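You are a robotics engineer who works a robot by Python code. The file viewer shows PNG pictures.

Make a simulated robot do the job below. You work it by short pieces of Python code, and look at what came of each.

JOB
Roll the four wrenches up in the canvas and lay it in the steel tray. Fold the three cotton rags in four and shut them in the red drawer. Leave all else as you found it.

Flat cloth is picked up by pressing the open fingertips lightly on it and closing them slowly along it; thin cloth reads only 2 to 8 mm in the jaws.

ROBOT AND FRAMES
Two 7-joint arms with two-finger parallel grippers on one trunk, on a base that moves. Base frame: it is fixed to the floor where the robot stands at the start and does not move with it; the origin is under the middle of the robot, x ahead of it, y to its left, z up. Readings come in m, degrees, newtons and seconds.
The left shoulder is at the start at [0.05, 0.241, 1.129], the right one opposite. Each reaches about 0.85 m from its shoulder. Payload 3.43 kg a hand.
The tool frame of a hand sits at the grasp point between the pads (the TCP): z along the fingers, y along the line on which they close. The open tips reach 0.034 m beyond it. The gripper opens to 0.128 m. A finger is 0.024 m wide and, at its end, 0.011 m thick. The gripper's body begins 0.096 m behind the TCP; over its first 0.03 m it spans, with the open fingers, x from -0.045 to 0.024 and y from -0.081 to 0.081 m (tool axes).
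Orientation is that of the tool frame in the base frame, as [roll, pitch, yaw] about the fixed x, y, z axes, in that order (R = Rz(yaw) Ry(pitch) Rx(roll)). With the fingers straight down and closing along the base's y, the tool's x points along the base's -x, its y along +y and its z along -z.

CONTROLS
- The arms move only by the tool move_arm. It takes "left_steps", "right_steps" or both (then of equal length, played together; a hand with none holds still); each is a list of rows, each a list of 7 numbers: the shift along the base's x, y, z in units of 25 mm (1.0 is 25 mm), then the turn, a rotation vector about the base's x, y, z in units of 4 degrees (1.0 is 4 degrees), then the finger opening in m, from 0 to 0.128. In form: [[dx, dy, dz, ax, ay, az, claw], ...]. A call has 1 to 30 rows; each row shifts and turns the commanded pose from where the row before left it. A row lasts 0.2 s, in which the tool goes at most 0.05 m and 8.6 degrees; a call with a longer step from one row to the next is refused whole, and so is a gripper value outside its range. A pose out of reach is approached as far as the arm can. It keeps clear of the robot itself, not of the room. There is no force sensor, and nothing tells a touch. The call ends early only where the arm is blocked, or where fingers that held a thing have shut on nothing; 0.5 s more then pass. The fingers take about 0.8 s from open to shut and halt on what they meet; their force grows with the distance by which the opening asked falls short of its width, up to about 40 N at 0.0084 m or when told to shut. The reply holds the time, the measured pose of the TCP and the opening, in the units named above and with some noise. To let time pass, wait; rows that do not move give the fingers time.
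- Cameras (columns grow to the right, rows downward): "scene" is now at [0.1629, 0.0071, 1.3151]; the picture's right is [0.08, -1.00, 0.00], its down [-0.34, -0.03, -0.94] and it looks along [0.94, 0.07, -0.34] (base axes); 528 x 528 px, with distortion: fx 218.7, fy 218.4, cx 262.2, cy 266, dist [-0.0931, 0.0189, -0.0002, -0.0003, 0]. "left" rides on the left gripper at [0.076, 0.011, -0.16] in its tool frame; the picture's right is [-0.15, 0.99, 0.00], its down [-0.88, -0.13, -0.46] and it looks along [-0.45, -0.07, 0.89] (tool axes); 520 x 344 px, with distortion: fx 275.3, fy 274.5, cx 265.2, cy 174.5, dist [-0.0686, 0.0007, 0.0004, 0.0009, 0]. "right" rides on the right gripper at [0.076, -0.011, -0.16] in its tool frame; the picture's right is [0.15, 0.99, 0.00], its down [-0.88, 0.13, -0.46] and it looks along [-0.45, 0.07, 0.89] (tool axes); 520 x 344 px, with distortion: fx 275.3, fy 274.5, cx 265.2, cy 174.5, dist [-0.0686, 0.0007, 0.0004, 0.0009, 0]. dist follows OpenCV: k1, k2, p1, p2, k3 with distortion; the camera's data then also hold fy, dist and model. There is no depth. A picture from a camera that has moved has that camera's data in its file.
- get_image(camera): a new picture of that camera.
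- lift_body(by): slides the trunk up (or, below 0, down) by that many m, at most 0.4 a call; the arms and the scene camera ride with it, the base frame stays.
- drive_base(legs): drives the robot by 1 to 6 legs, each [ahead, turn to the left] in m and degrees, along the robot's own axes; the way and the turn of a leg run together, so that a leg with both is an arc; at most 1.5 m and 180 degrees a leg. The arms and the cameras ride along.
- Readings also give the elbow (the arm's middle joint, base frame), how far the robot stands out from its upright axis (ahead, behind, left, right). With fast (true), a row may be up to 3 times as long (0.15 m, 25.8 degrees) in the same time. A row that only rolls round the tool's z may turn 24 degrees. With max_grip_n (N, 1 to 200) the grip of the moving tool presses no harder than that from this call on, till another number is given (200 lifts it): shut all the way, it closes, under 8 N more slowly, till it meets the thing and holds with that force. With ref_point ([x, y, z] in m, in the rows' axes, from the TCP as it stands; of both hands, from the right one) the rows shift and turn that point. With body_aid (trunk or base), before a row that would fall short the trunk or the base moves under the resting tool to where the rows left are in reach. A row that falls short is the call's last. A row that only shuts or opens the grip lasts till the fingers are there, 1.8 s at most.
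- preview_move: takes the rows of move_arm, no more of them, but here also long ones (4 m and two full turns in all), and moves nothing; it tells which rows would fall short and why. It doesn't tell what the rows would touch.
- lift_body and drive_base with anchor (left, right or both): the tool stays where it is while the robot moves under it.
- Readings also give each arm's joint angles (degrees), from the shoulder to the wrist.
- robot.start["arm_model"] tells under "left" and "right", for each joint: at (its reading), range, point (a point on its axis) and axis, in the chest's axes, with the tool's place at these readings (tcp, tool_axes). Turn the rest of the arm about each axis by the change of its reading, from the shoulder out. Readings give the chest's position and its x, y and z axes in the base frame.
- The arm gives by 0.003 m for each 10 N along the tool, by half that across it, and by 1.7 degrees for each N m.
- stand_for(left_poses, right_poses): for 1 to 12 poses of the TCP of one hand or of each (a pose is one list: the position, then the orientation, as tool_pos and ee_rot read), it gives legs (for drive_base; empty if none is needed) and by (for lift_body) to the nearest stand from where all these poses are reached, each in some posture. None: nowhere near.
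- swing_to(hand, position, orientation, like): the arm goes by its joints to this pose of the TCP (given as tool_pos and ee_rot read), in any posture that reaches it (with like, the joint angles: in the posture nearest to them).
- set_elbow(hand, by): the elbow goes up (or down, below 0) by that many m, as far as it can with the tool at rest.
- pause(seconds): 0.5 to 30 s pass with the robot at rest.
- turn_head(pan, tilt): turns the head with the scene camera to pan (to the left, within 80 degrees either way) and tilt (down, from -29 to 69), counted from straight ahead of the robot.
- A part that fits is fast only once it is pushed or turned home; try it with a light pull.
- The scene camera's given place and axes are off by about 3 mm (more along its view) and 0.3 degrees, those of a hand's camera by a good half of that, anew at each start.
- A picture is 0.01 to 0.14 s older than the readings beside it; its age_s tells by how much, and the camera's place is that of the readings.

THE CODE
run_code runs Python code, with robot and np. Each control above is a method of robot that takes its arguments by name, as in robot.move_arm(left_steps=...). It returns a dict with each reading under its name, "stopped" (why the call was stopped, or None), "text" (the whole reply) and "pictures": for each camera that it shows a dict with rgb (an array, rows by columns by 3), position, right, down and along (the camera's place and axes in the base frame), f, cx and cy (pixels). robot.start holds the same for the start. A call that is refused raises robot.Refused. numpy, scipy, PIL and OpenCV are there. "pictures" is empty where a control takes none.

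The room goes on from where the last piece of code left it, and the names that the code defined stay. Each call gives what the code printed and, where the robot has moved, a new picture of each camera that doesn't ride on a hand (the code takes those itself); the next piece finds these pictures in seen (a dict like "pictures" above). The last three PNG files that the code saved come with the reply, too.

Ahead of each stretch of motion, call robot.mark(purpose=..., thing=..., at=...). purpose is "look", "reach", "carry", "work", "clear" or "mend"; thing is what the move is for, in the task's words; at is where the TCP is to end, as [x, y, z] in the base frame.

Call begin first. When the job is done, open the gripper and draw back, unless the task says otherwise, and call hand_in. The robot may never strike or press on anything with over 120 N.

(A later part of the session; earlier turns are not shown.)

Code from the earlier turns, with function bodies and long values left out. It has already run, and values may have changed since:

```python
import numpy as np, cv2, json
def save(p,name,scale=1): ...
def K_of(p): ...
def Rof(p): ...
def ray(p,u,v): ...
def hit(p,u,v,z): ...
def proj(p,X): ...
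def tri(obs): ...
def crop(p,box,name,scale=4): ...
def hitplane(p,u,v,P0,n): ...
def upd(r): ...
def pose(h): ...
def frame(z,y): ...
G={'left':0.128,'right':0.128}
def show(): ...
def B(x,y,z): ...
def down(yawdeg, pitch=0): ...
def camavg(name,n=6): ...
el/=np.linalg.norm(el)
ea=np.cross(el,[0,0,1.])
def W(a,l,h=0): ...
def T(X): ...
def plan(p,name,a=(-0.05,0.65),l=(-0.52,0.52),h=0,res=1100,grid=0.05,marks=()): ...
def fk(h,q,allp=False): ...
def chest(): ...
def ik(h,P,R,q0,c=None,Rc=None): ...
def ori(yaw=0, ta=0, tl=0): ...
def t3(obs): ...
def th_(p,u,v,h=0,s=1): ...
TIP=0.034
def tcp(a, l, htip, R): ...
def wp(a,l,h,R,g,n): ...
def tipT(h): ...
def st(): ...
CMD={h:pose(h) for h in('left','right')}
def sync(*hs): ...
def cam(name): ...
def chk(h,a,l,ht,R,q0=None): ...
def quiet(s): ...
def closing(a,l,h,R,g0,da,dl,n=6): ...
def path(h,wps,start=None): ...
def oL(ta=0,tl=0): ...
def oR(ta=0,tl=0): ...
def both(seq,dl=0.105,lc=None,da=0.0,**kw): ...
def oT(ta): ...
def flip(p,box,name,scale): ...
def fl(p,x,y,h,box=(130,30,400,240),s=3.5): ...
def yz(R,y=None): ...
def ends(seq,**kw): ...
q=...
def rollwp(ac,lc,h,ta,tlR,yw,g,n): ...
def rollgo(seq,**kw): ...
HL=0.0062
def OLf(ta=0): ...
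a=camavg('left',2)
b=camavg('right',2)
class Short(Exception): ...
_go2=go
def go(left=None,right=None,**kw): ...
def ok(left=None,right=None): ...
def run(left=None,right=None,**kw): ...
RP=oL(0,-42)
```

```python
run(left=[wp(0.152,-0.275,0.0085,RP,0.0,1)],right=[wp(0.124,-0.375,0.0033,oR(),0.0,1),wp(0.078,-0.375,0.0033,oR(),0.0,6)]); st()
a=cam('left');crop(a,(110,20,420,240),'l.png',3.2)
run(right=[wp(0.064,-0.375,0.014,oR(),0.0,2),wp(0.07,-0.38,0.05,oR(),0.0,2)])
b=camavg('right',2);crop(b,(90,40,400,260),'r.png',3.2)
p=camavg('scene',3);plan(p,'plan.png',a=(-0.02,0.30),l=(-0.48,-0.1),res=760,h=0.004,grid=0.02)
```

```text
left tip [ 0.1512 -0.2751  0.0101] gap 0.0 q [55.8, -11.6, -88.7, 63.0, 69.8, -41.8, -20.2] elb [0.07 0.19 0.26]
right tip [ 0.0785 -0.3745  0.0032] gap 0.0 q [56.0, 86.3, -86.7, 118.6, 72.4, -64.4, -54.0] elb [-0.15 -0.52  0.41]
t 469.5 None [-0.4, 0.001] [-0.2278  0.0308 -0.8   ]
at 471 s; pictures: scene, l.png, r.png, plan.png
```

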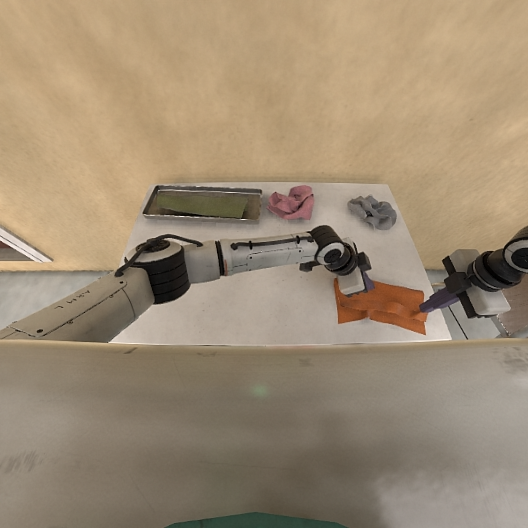

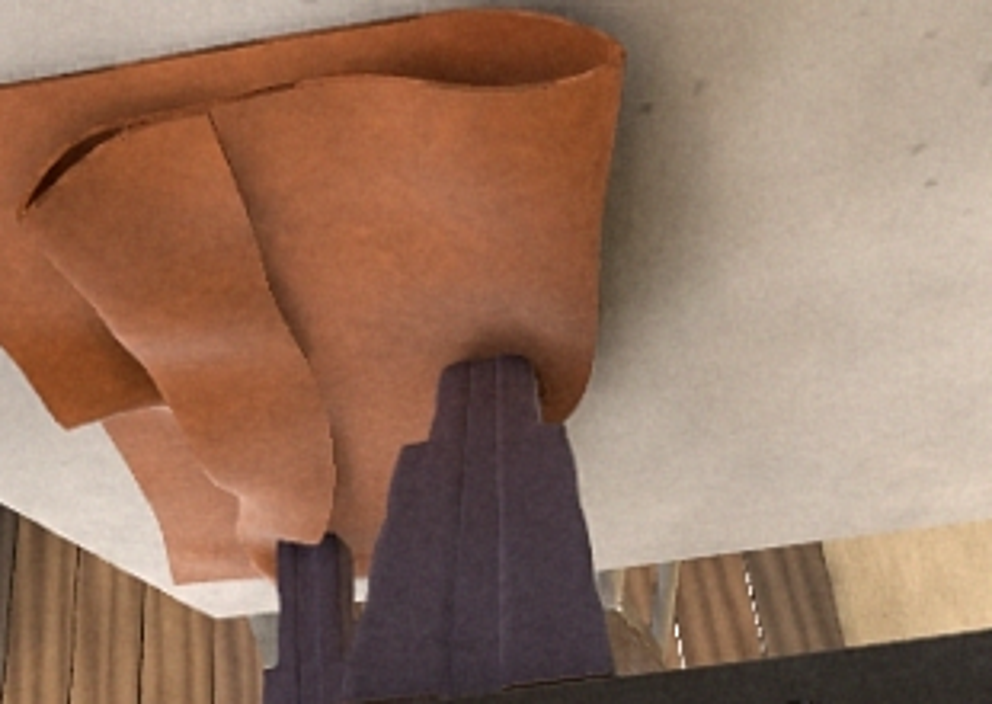

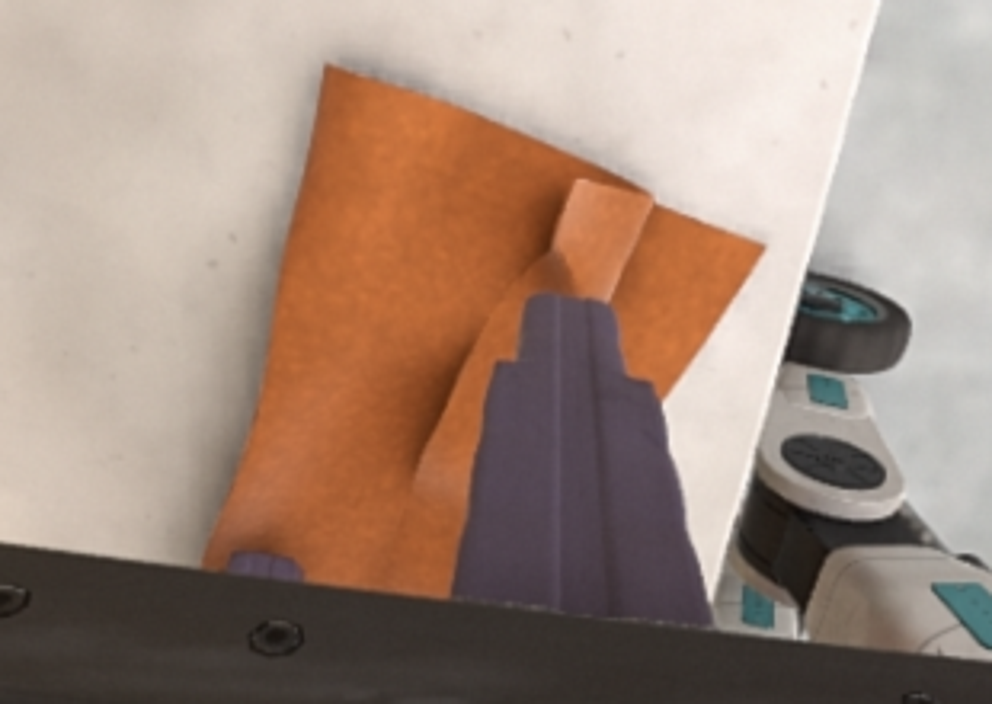

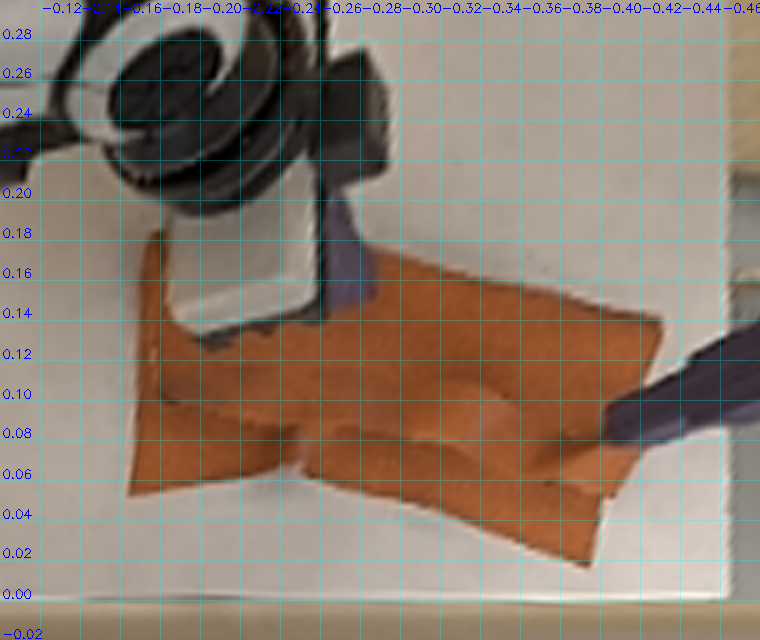

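```python
cam('left'); st()
robot.mark(purpose="mend",thing="orange rag",at=tcp(0.13,-0.40,0.002,oR()).tolist())
RRn=yz(oR(-3),-14)
run(left=[wp(0.152,-0.268,0.035,RP,0.0,2),wp(0.165,-0.216,0.045,OLf(-3),0.034,4)],right=[wp(0.13,-0.40,0.04,RRn,0.034,6)]); st()
a=camavg('left',2);b=camavg('right',2)
plan(a,'pl1.png',a=(0.02,0.24),l=(-0.34,-0.12),res=660,h=0.005,grid=0.02)
plan(b,'pl2.png',a=(0.0,0.22),l=(-0.48,-0.26),res=660,h=0.005,grid=0.02)
```

```text
left tip [ 0.1516 -0.275   0.01  ] gap 0.0 q [55.9, -11.6, -88.7, 63.0, 69.7, -41.8, -20.1] elb [0.07 0.19 0.26]
right tip [ 0.0698 -0.3807  0.05  ] gap 0.0 q [58.8, 91.9, -82.3, 123.4, 77.7, -70.1, -56.6] elb [-0.17 -0.52  0.43]
t 470.8 None [-0.4, 0.001] [-0.2278  0.0308 -0.8   ]
left tip [ 0.1651 -0.2153  0.0456] gap 0.034 q [62.0, -2.6, -86.9, 74.4, 74.7, -50.6, -16.8] elb [0.09 0.24 0.29]
right tip [ 0.1301 -0.4001  0.0393] gap 0.034 q [64.1, 81.0, -83.8, 106.2, 82.6, -74.7, -50.2] elb [-0.12 -0.51  0.4 ]
t 472.5 None [-0.4, 0.001] [-0.2278  0.0308 -0.8   ]
at 472 s; pictures: scene, pl1.png, pl2.png
```

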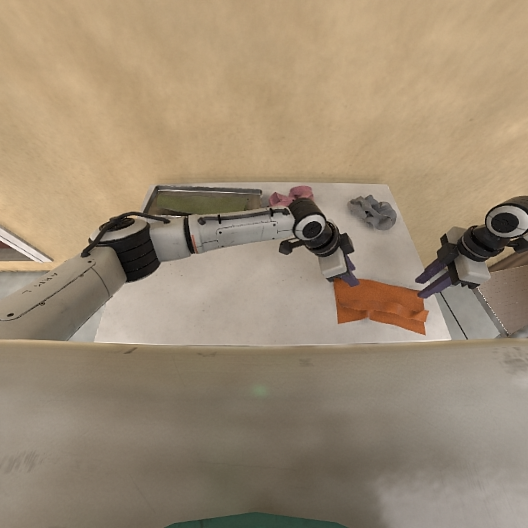

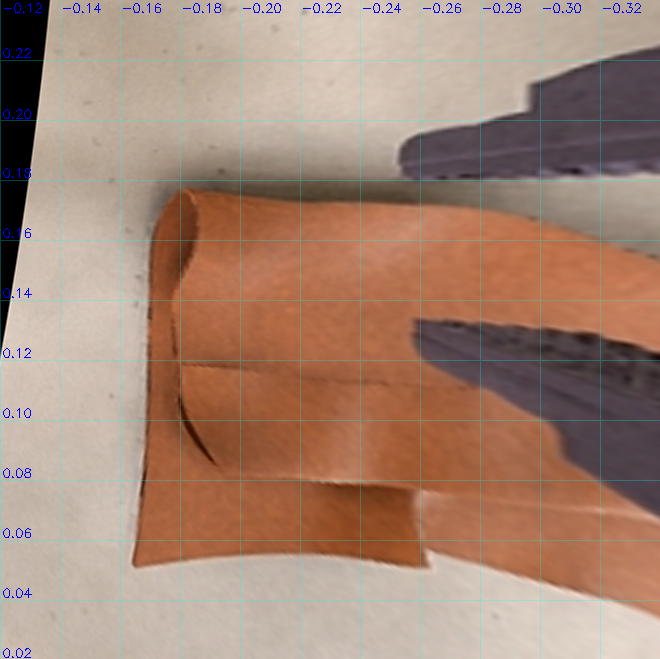

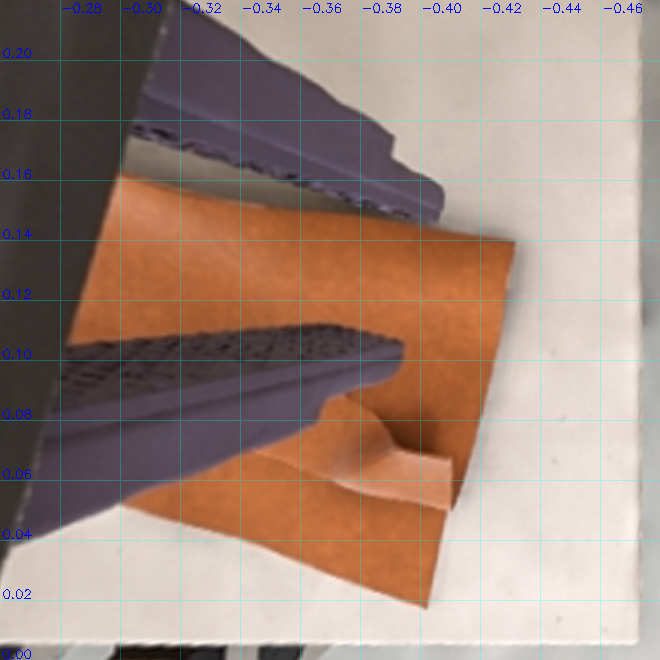

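```python
st()
ps=cam('scene'); save(ps,'s.png',2)
pl=cam('left'); save(pl,'l.png',2)
pr=cam('right'); save(pr,'r.png',2)
```

```text
left tip [ 0.1651 -0.2153  0.0456] gap 0.034 q [62.0, -2.6, -86.9, 74.4, 74.7, -50.6, -16.8] elb [0.09 0.24 0.29]
right tip [ 0.1301 -0.4001  0.0393] gap 0.034 q [64.1, 81.0, -83.8, 106.2, 82.6, -74.7, -50.2] elb [-0.12 -0.51  0.4 ]
t 472.5 None [-0.4, 0.001] [-0.2278  0.0308 -0.8   ]
at 472 s; pictures: s.png, l.png, r.png
```

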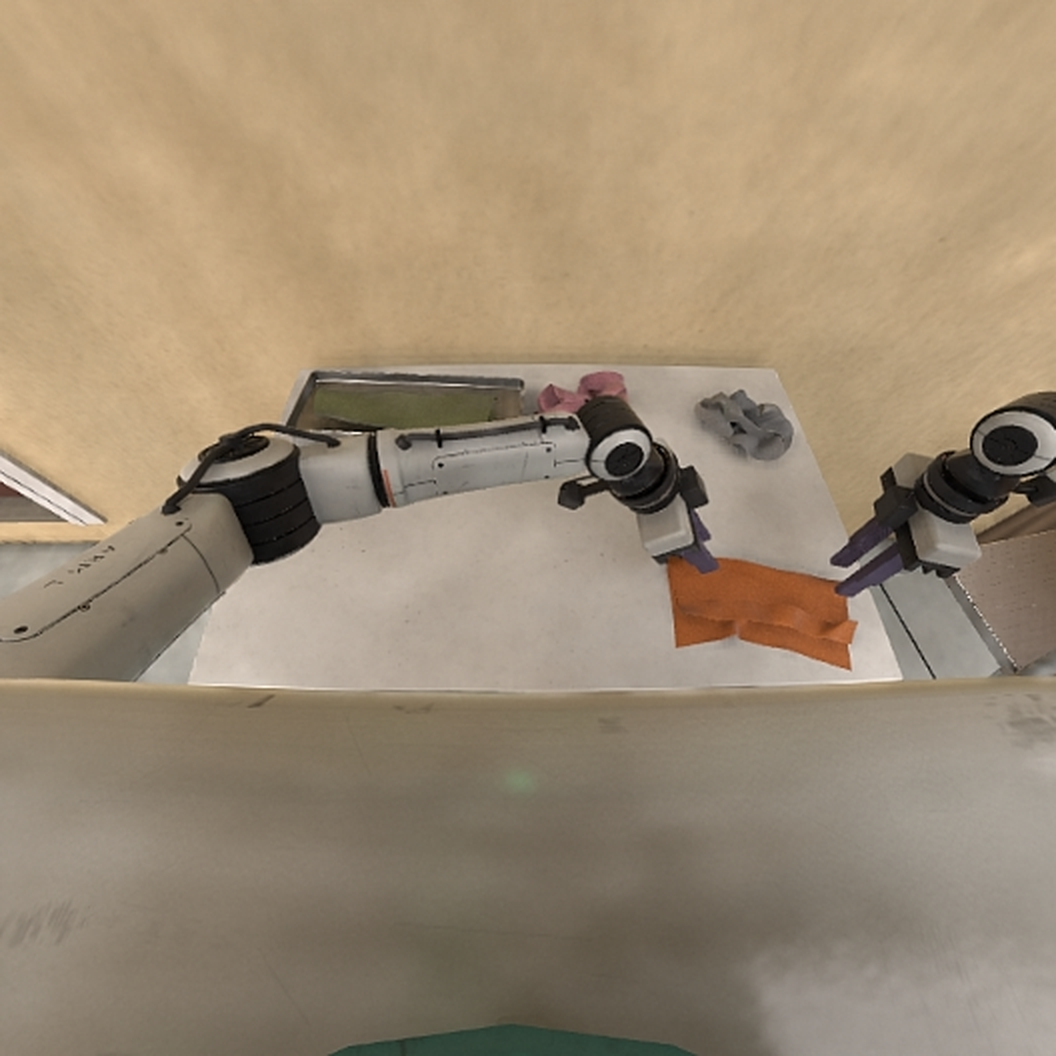

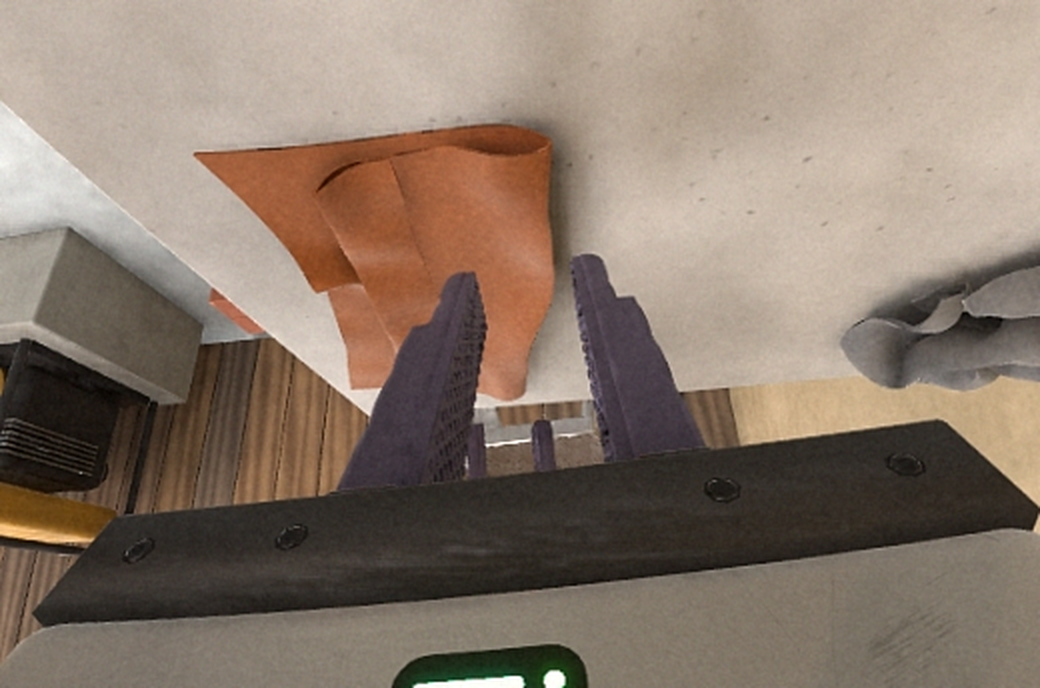

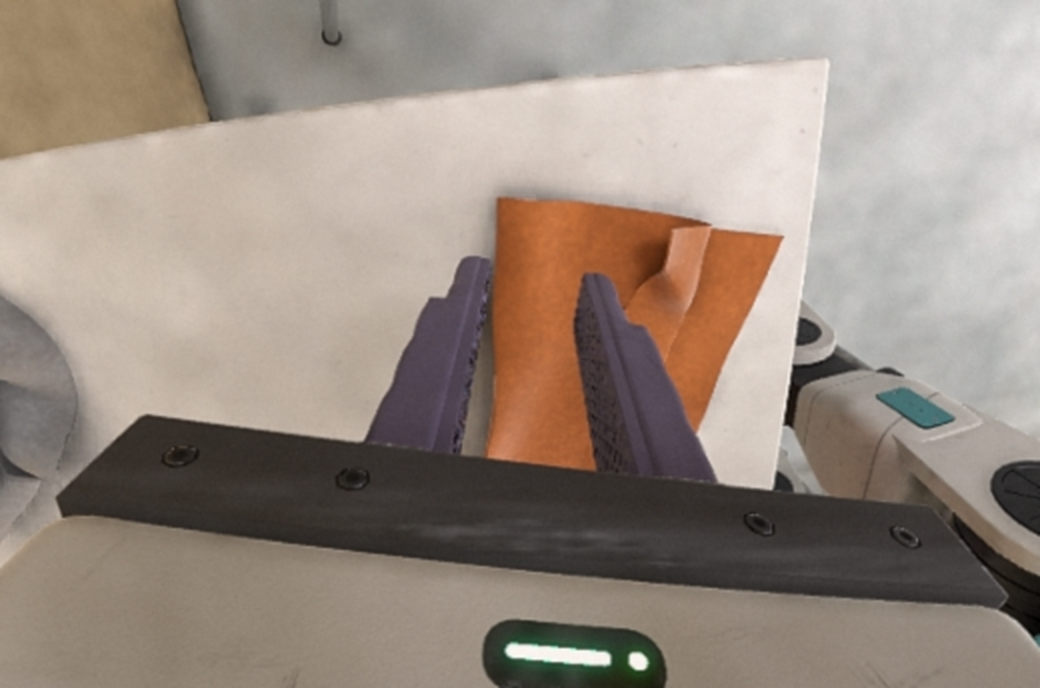

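```python
plan(camavg('scene',4),'ps.png',a=(-0.03,0.27),l=(-0.48,-0.12),h=0.003,res=900,grid=0.02)
plan(pl,'pl.png',a=(-0.03,0.27),l=(-0.48,-0.12),h=0.004,res=900,grid=0.02)
plan(pr,'pr.png',a=(-0.03,0.27),l=(-0.48,-0.12),h=0.004,res=900,grid=0.02)
print(G,TIP,HL)
```

```text
{'left': 0.034, 'right': 0.034} 0.034 0.0062
at 472 s; pictures: ps.png, pl.png, pr.png
```

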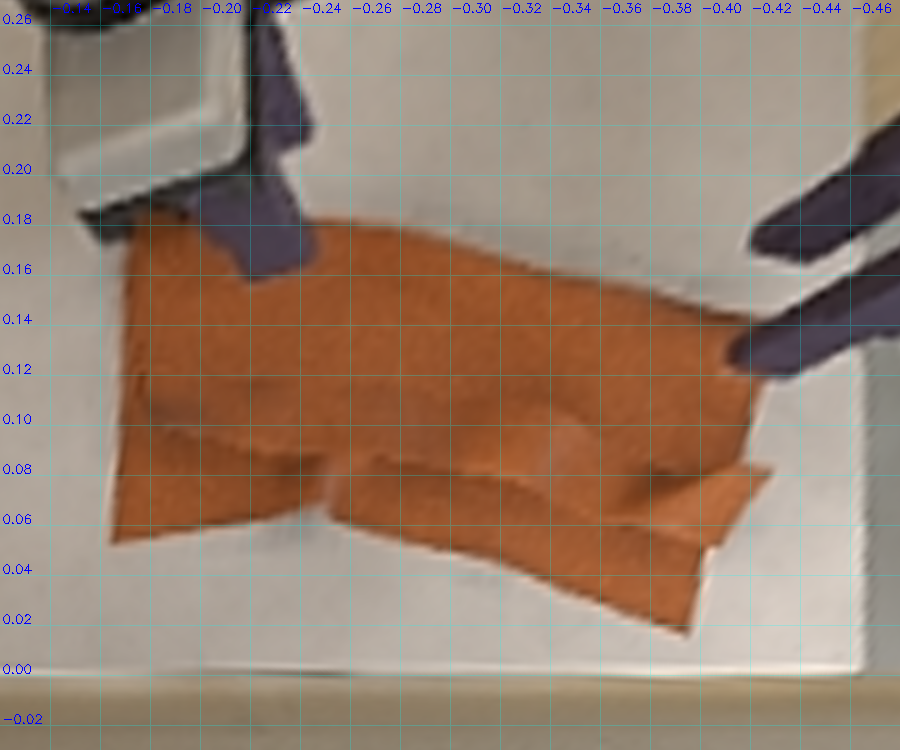

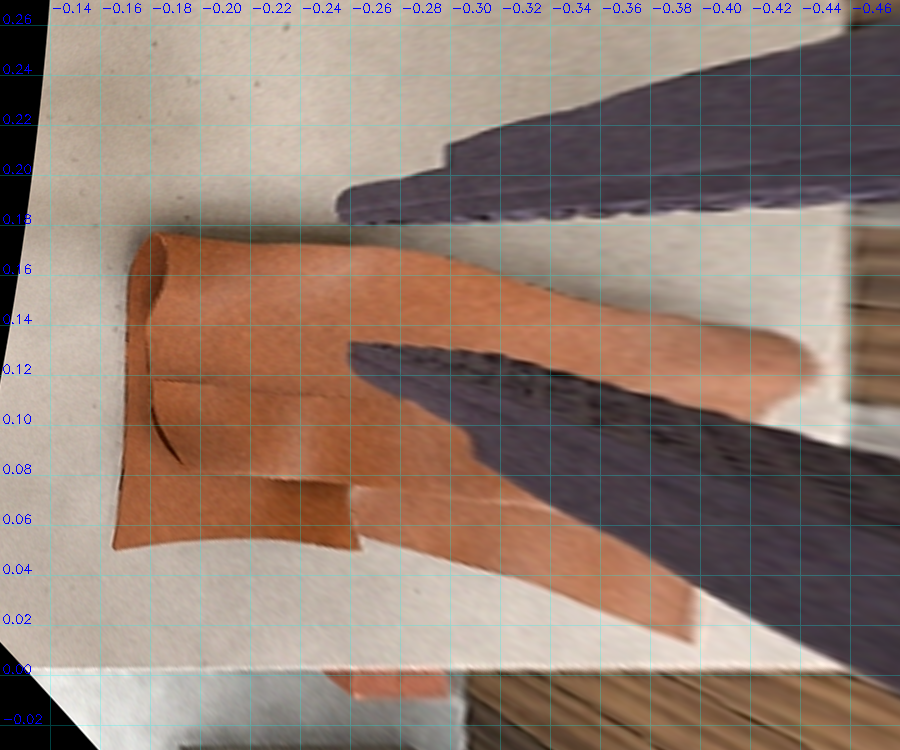

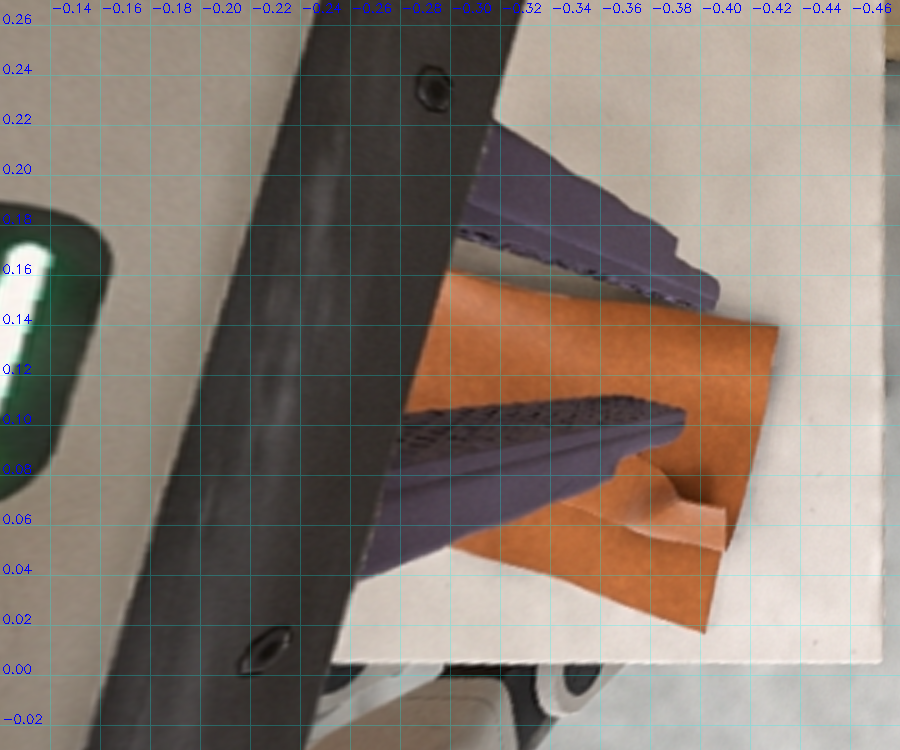

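```python
robot.mark(purpose='mend',thing='orange cotton rag',at=list(map(float,tcp(0.160,-0.216,0.0075,OLf(-3)))))
RL=OLf(-3)
r=run(left=[wp(0.160,-0.216,0.016,RL,0.034,2),wp(0.160,-0.216,0.0073,RL,0.034,2),wp(0.1605,-0.216,0.0073,RL,0.0,7)],
      right=[wp(0.130,-0.400,0.010,RRn,0.034,2),wp(0.130,-0.400,0.0003,RRn,0.034,2),wp(0.1305,-0.400,0.0003,RRn,0.0,7)])
st()
pl=cam('left'); save(pl,'l.png',2)
pr=cam('right'); save(pr,'r.png',2)
plan(camavg('scene',3),'ps.png',a=(-0.03,0.27),l=(-0.48,-0.12),h=0.003,res=900,grid=0.02)
```

```text
left tip [ 0.1601 -0.2162  0.0092] gap 0.0087 q [58.1, -3.7, -87.9, 69.9, 74.5, -47.8, -20.9] elb [0.08 0.23 0.27]
right tip [ 0.1315 -0.3991  0.0021] gap 0.0024 q [60.2, 78.3, -85.4, 103.0, 80.0, -69.5, -49.9] elb [-0.11 -0.51  0.39]
t 481.1 None [-0.4, 0.001] [-0.2278  0.0308 -0.8   ]
at 481 s; pictures: scene, l.png, r.png, ps.png
```

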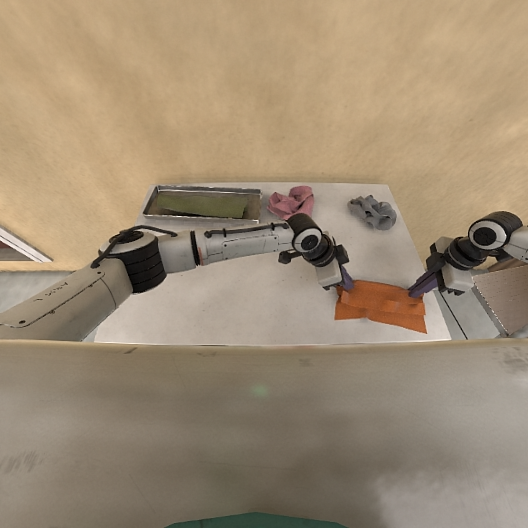

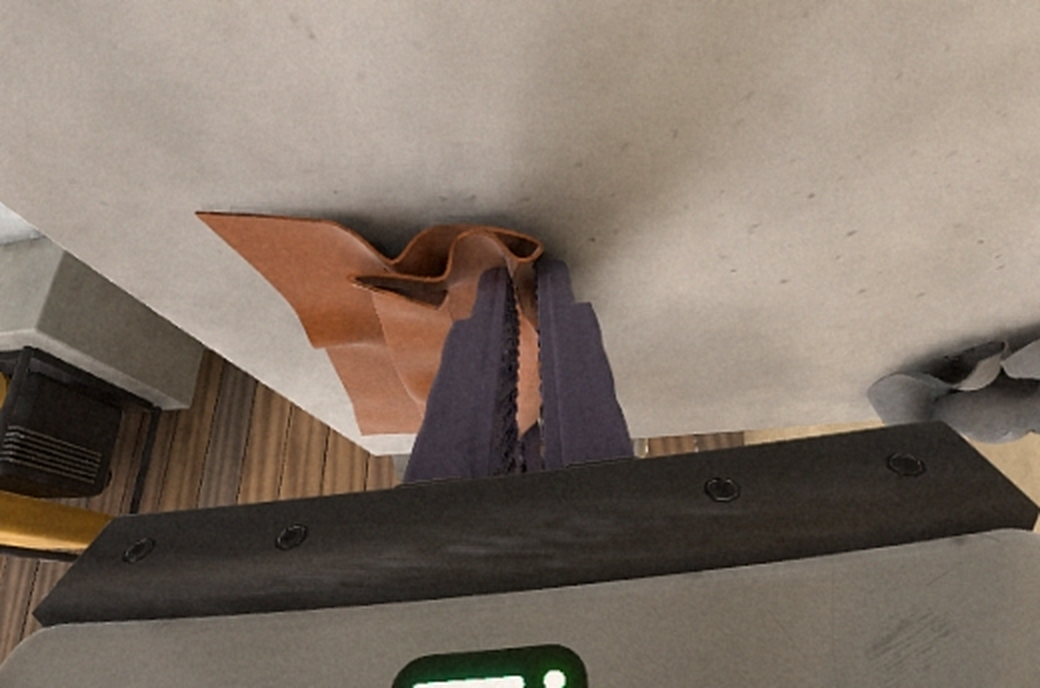

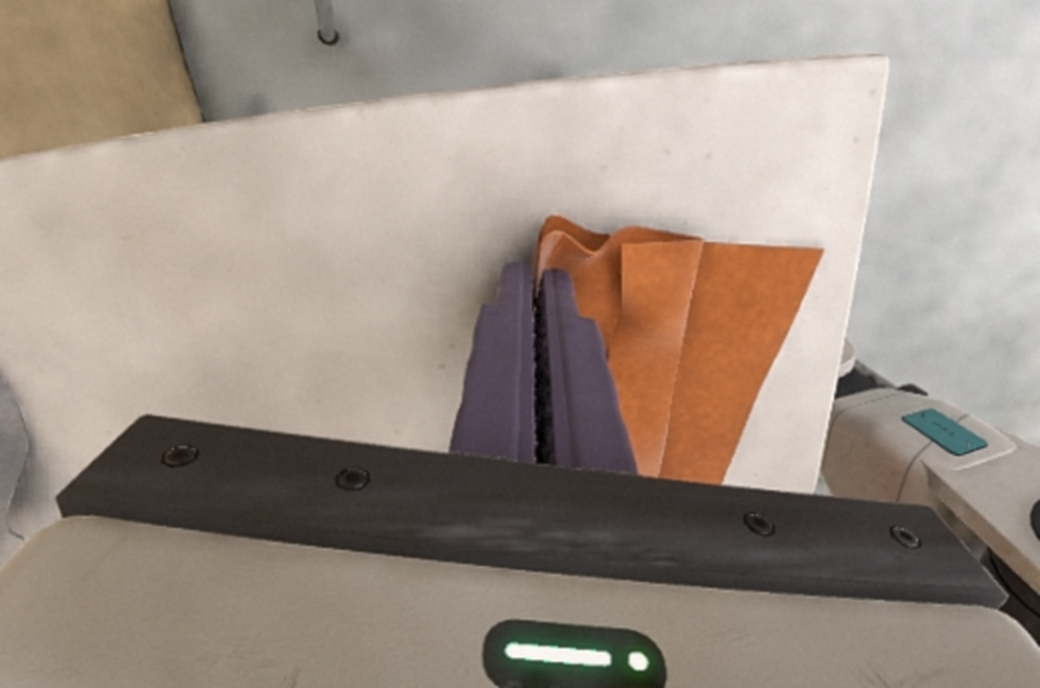

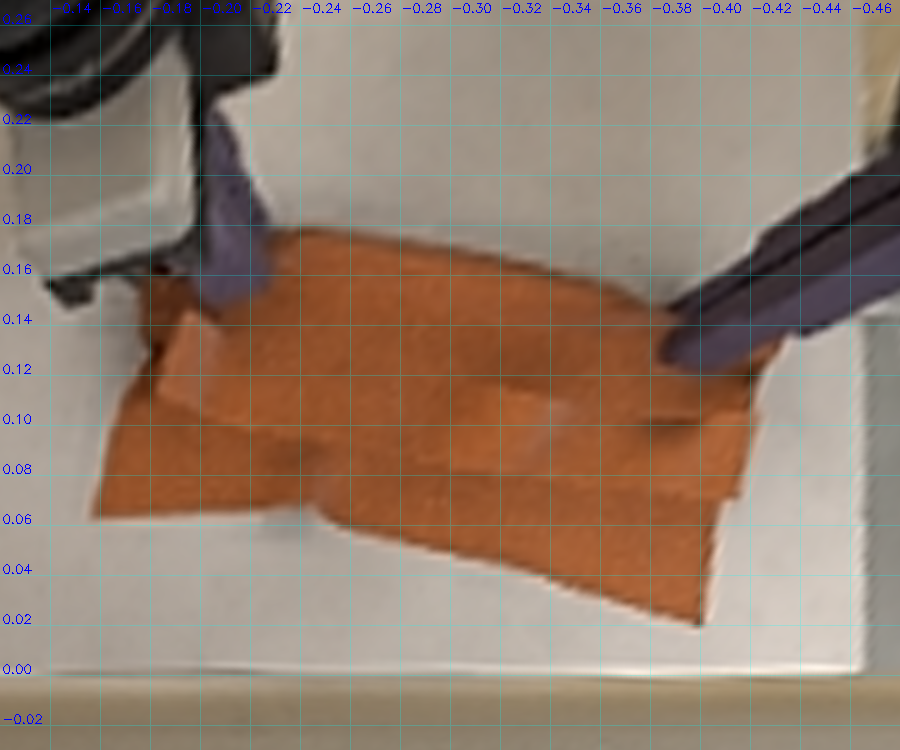

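```python
RR0=oR(-3)
r=run(left=[wp(0.150,-0.214,0.06,RL,0,3),wp(0.100,-0.208,0.165,RL,0,6)],
      right=[wp(0.128,-0.399,0.053,yz(RR0,-10),0,3),wp(0.100,-0.396,0.158,RR0,0,6)])
st()
pl=cam('left'); save(pl,'l.png',2)
pr=cam('right'); save(pr,'r.png',2)
ps=camavg('scene',3); crop(ps,(300,220,500,370),'s.png',5)
```

```text
left tip [ 0.1001 -0.207   0.1656] gap 0.0021 q [72.5, 0.7, -82.7, 97.5, 72.8, -61.3, 5.4] elb [0.11 0.26 0.34]
right tip [ 0.101  -0.3965  0.1577] gap 0.0024 q [72.3, 89.3, -72.4, 117.7, 91.0, -92.5, -61.6] elb [-0.16 -0.52  0.43]
t 483.4 None [-0.4, 0.001] [-0.2279  0.0309 -0.8   ]
at 486 s; pictures: scene, l.png, r.png, s.png
```

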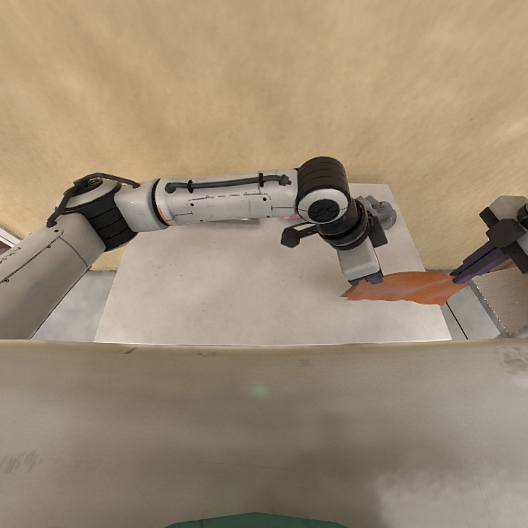

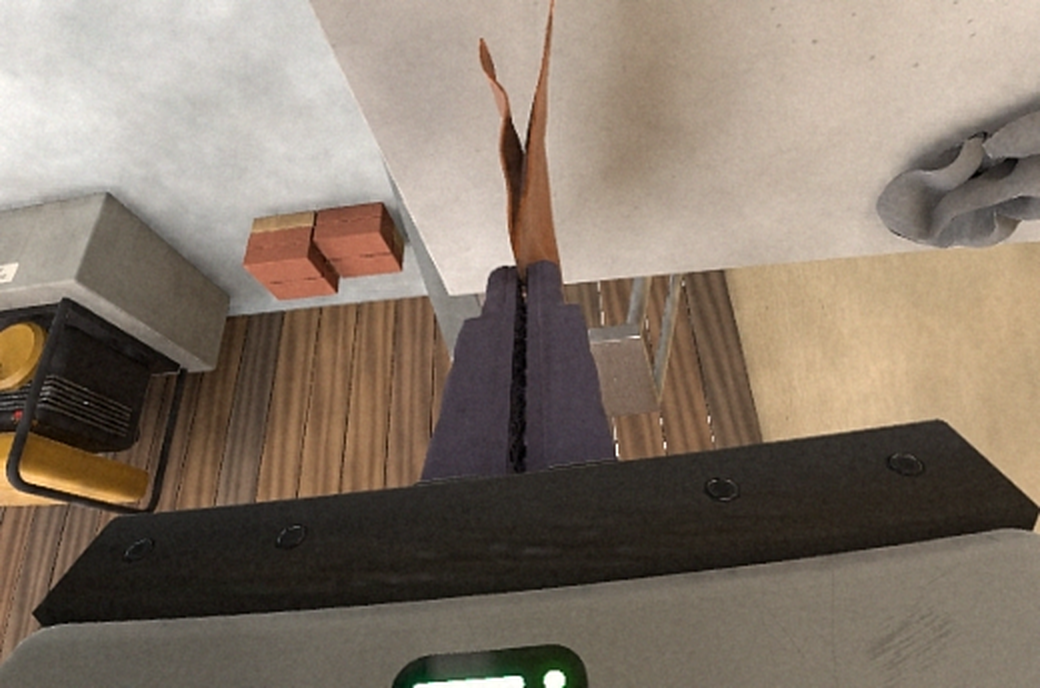

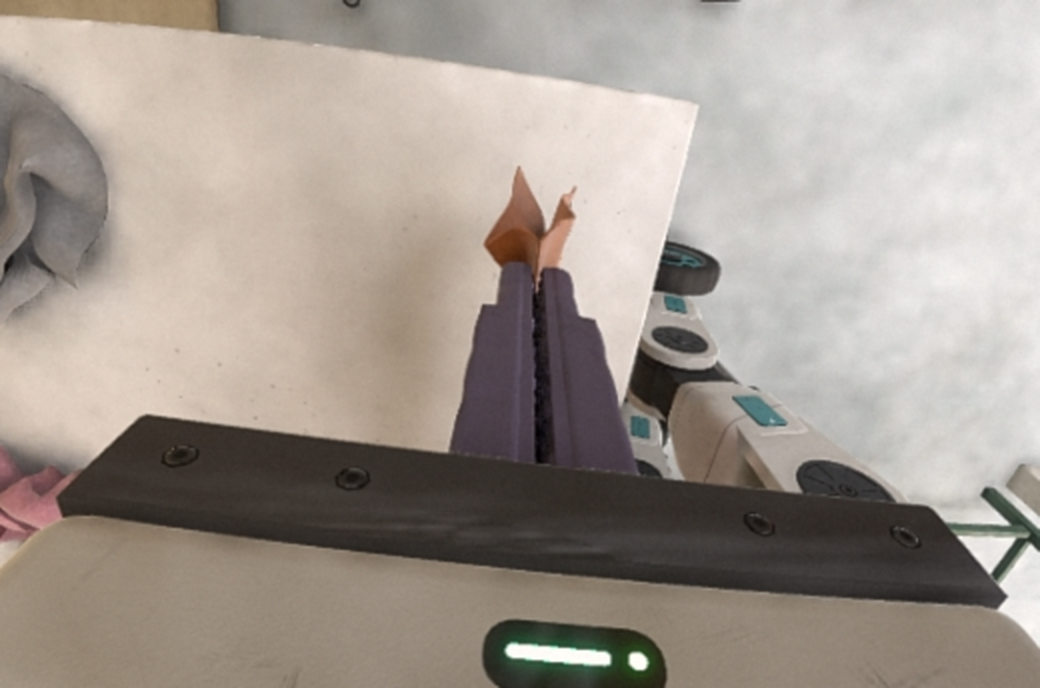

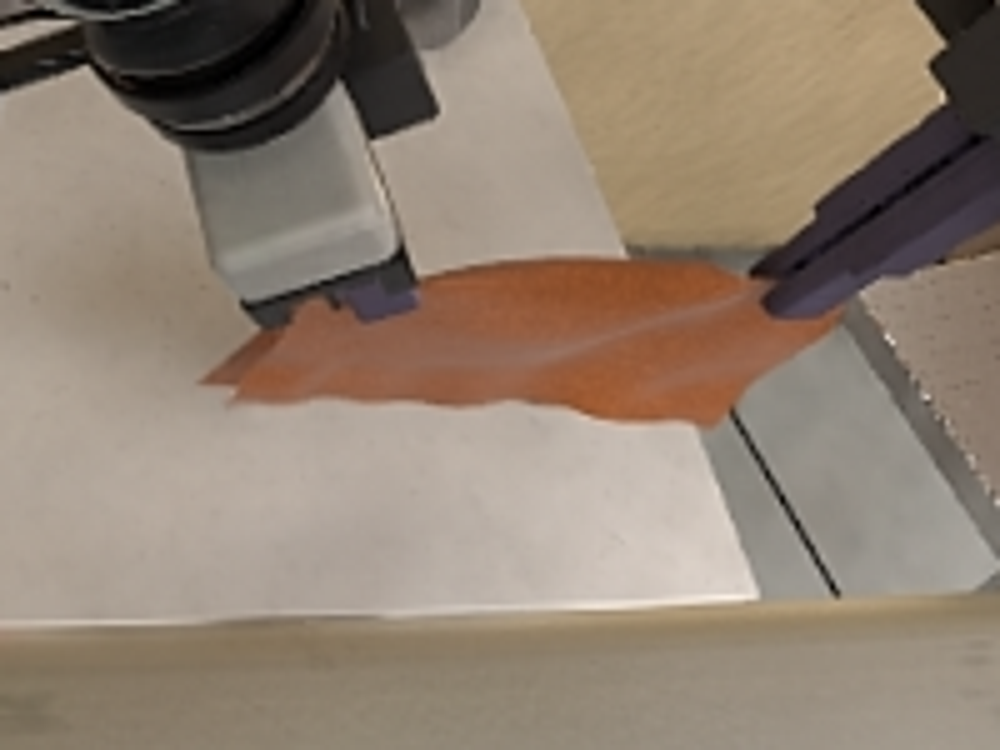

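```python
sc=lambda u,v:(300+u/5-0.4,220+v/5-0.4)
print('L far',t3([(ps,*sc(200,383)),(pl,553/2,-4/2)]))
print('L near',t3([(ps,*sc(228,406)),(pl,482/2,38/2)]))
print('R near',t3([(ps,*sc(712,430)),(pr,576/2,186/2)]))
for h in (0.02,0.03,0.04,0.05): print(h,th_(pr,519,167,h,2),th_(pr,576,186,h,2))
```

```text
L far (array([ 0.1167, -0.1725,  0.0354]), array([0.0031, 0.0031]))
L near (array([ 0.0886, -0.1677,  0.0704]), array([0.0002, 0.0002]))
R near (array([ 0.0752, -0.4231,  0.0597]), array([0.0002, 0.0002]))
0.02 [ 0.1041 -0.4226  0.02  ] [ 0.0691 -0.4163  0.02  ]
0.03 [ 0.1046 -0.4241  0.03  ] [ 0.0706 -0.418   0.03  ]
0.04 [ 0.1051 -0.4256  0.04  ] [ 0.0722 -0.4197  0.04  ]
0.05 [ 0.1057 -0.427   0.05  ] [ 0.0738 -0.4214  0.05  ]
at 486 s; pictures: none, as the robot has not moved
```

```python
robot.mark(purpose='work',thing='orange cotton rag',at=list(map(float,tcp(0.168,-0.208,0.012,RL))))
seq=[(0.067,0.135,0,4),(0.066,0.128,0,1),(0.086,0.100,0,3),(0.125,0.055,0,4),(0.160,0.013,0,4),(0.166,0.006,0,2),(0.178,0.007,0.028,3),(0.182,0.06,0.034,3)]
r=run(left=[wp(a,-0.207,h+0.007,RL,g,n) for a,h,g,n in seq],
      right=[wp(a,-0.397,h,RR0,g,n) for a,h,g,n in seq])
st()
pl=cam('left'); save(pl,'l.png',2)
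pr=cam('right'); save(pr,'r.png',2)
plan(camavg('scene',3),'ps.png',a=(-0.03,0.27),l=(-0.48,-0.12),h=0.003,res=900,grid=0.02)
```

```text
left tip [ 0.1816 -0.2059  0.0681] gap 0.0342 q [65.2, -1.3, -85.6, 74.4, 79.1, -52.4, -18.9] elb [0.1  0.24 0.3 ]
right tip [ 0.1823 -0.3968  0.0596] gap 0.0343 q [69.8, 72.8, -83.3, 97.1, 83.6, -81.0, -65.6] elb [-0.08 -0.5   0.39]
t 491.1 None [-0.4, 0.001] [-0.2278  0.0308 -0.8   ]
at 491 s; pictures: scene, l.png, r.png, ps.png
```

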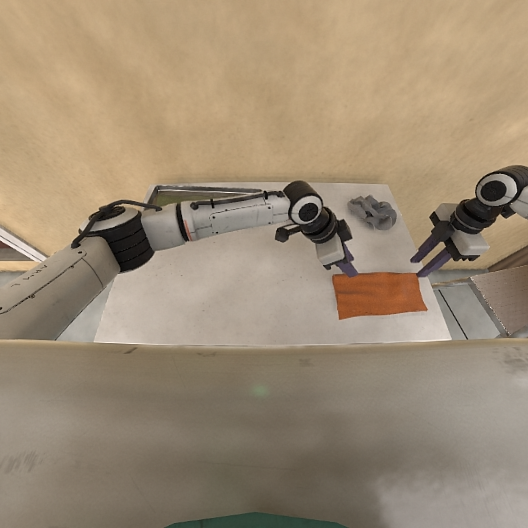

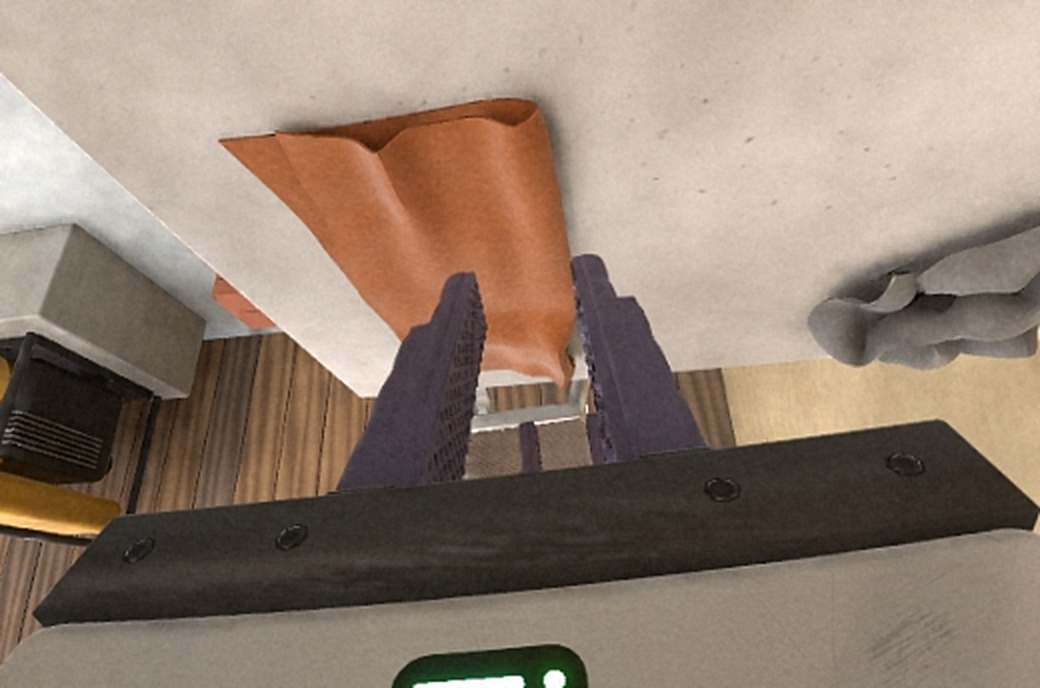

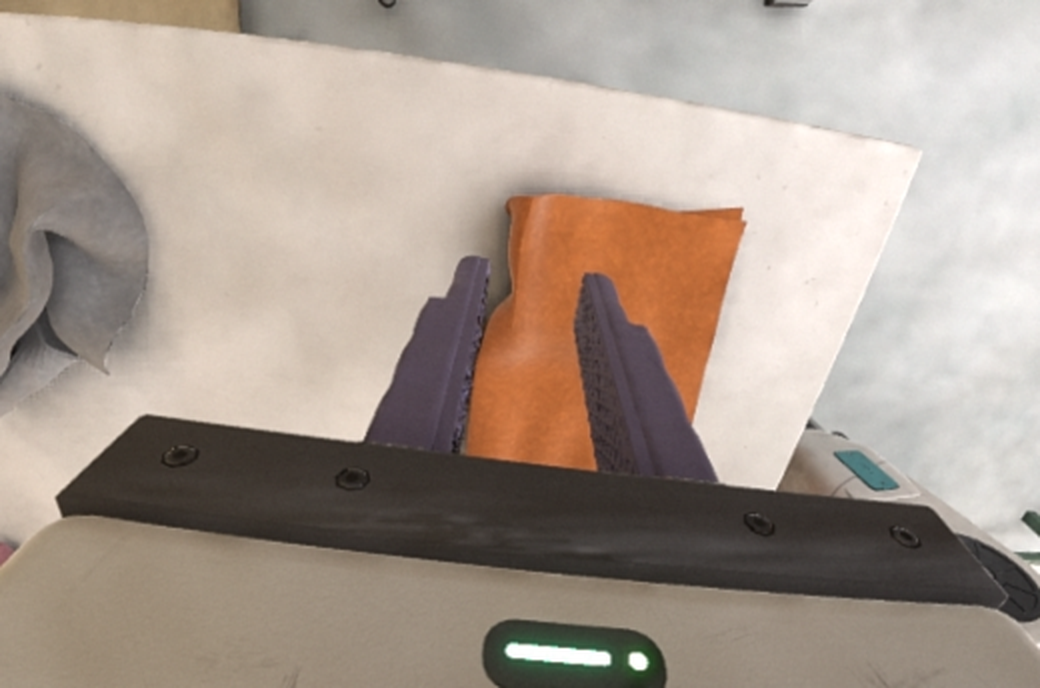

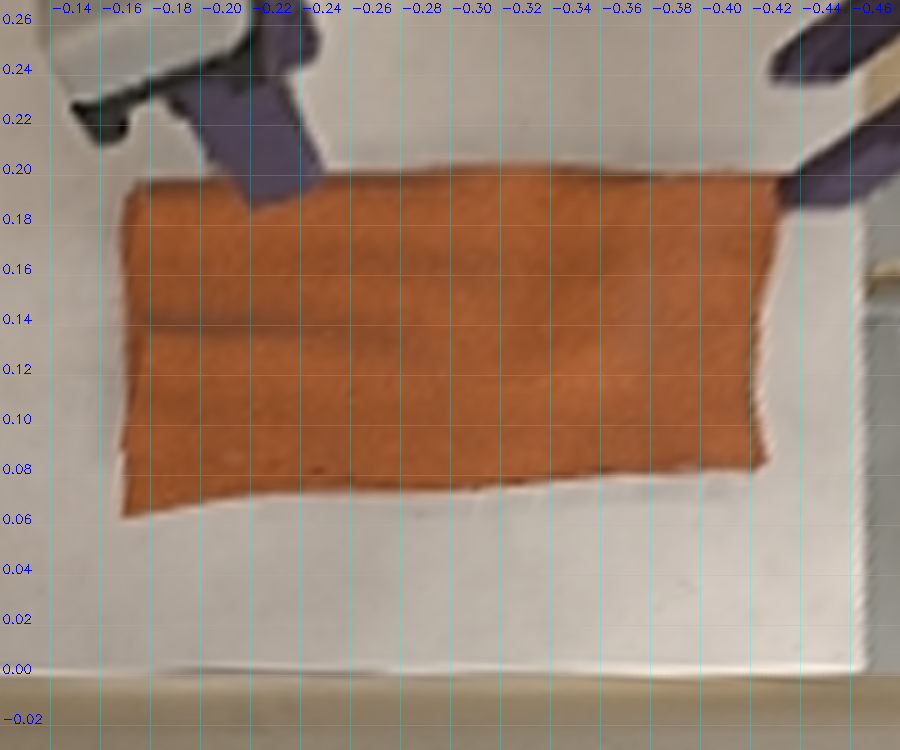

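```python
ps=camavg('scene',8); crop(ps,(335,180,415,245),'s.png',12)
pl=camavg('left',4); crop(pl,(390,90,520,200),'l.png',7)
pr=camavg('right',4); crop(pr,(0,30,110,230),'r.png',5)
ps_g0,pl_g0,pr_g0=ps,pl,pr
```

```text
at 491 s; pictures: s.png, l.png, r.png
```

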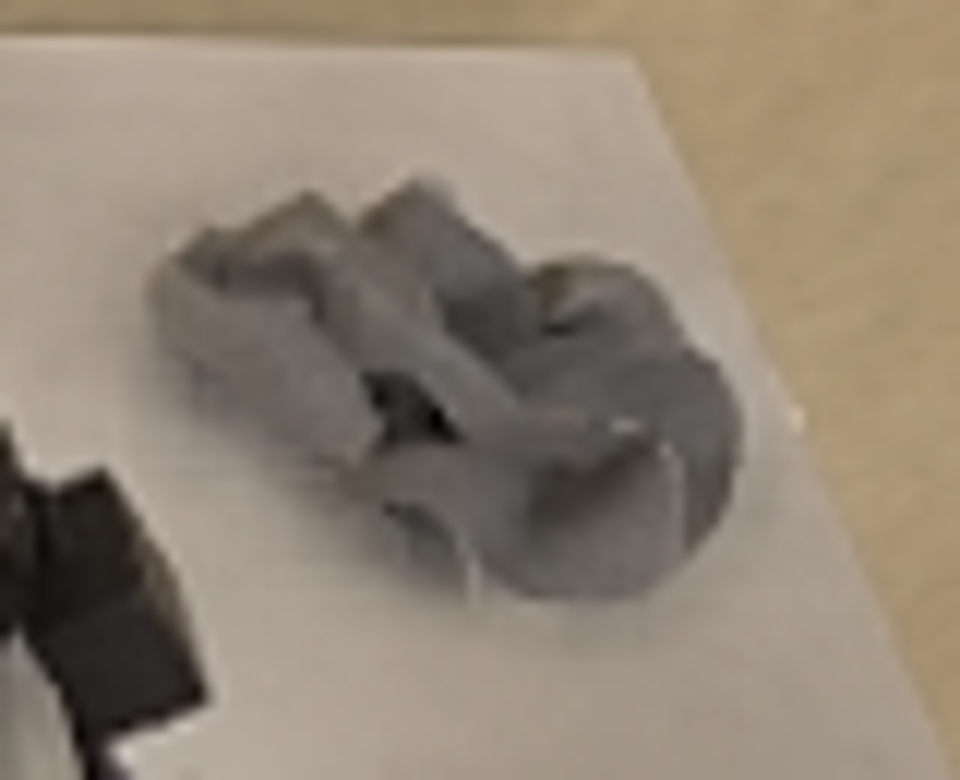

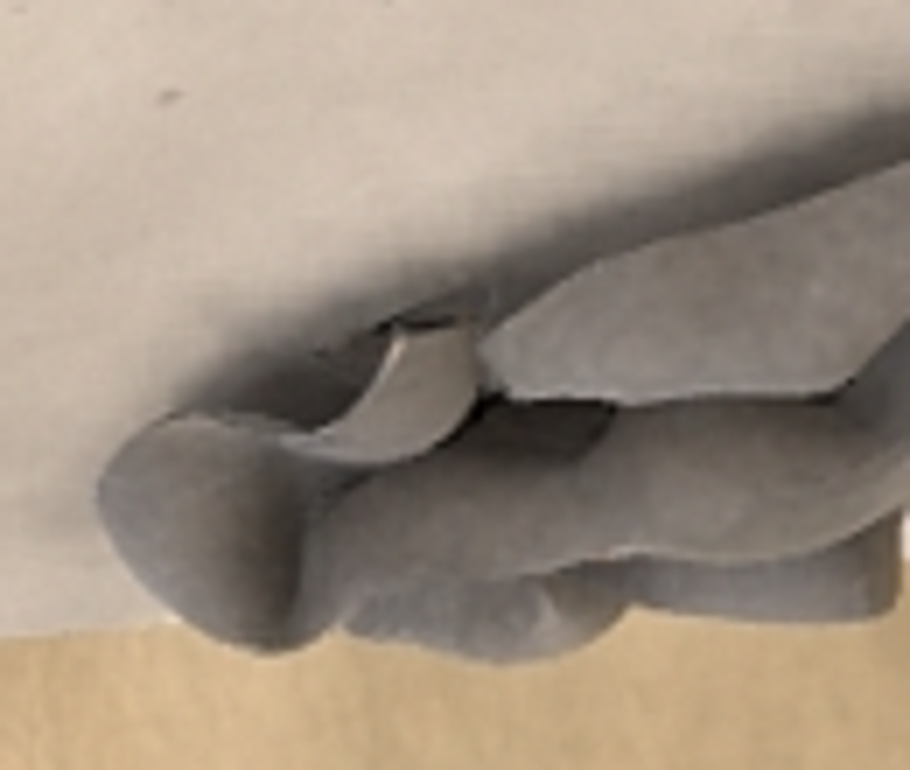

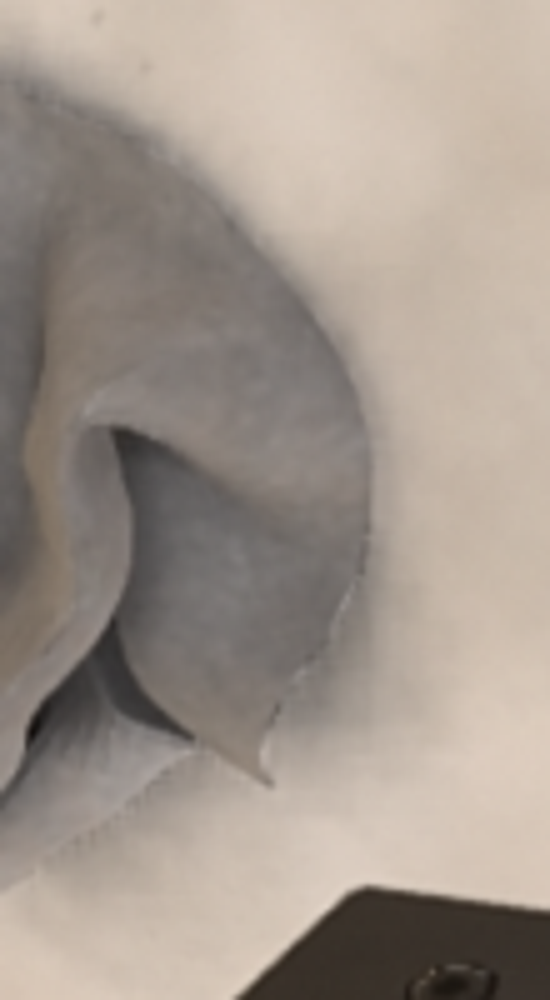

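```python
def cp(box,s): return lambda u,v:(box[0]+(u+0.5)/s-0.5,box[1]+(v+0.5)/s-0.5)
cl=cp((390,90),7); cr=cp((0,30),5); cs=cp((335,180),12)
for uv in ((400,330),(470,325),(315,355)):
    X,e=t3([(pl,*cl(*uv)),(pr,*cr(272,785))]); print(uv,X,e, (np.array(proj(ps,W(*X)))-[335,180])*12)
print(t3([(ps,*cs(385,507)),(pr,*cr(272,785))]))
print(t3([(ps,*cs(385,507)),(pl,*cl(400,330))]))
print('edge',t3([(ps,*cs(470,570)),(pr,*cr(345,605))]), t3([(ps,*cs(470,560)),(pl,*cl(290,440))]))
```

```text
(400, 330) [ 0.3817 -0.3122  0.0134] [0.0004 0.0004] [[359.41486143 520.3852605 ]]
(470, 325) [ 0.3876 -0.3093  0.0128] [0.004 0.004] [[343.39096937 505.47140165]]
(315, 355) [ 0.3733 -0.317   0.0169] [0.0052 0.0052] [[388.61664155 535.60232364]]
(array([ 0.3802, -0.3151,  0.0197]), array([0.0021, 0.0021]))
(array([ 0.3901, -0.3225,  0.0084]), array([0.0023, 0.0023]))
edge (array([ 0.3726, -0.3462,  0.0006]), array([0.0035, 0.0035])) (array([ 0.3691, -0.3368,  0.0181]), array([0.0025, 0.0025]))
at 491 s; pictures: none, as the robot has not moved
```

```python
am=robot.start['arm_model']
for h in ('left','right'):
    print(h,[j['range'] for j in (am[h]['joints'] if 'joints' in am[h] else am[h])][:7] if 1 else '')
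def vec(R): 
    M=R.as_matrix(); return [np.round([M[:,i]@ea,M[:,i]@el,M[2,i]],2) for i in range(3)]
RG=yz(oR(45),-60); print(vec(RG))
q=chk('right',0.365,-0.283,0.05,RG)
q=chk('right',0.395,-0.335,0.02,RG,q)
for R_,n in ((oR(45,30),'45,30'),(oR(60,30),'60,30'),(oR(30,50),'30,50'),(oR(20,70),'20,70'),(oR(70,0),'70,0')):
    print(n,vec(R_)); chk('right',0.30,-0.03,0.39,R_,q)
for R_,n in ((oL(20,-60),'20,-60'),(oL(0,-75),'0,-75'),(oL(45,-30),'45,-30')):
    print(n,vec(R_)); chk('left',0.28,0.17,0.17,R_);chk('left',0.28,0.03,0.15,R_)
```

```text
Traceback (most recent call last):
  File "code110", line 3, in <module>
    print(h,[j['range'] for j in (am[h]['joints'] if 'joints' in am[h] else am[h])][:7] if 1 else '')
             ~^^^^^^^^^
TypeError: string indices must be integers, not 'str'
at 491 s; pictures: none, as the robot has not moved
```

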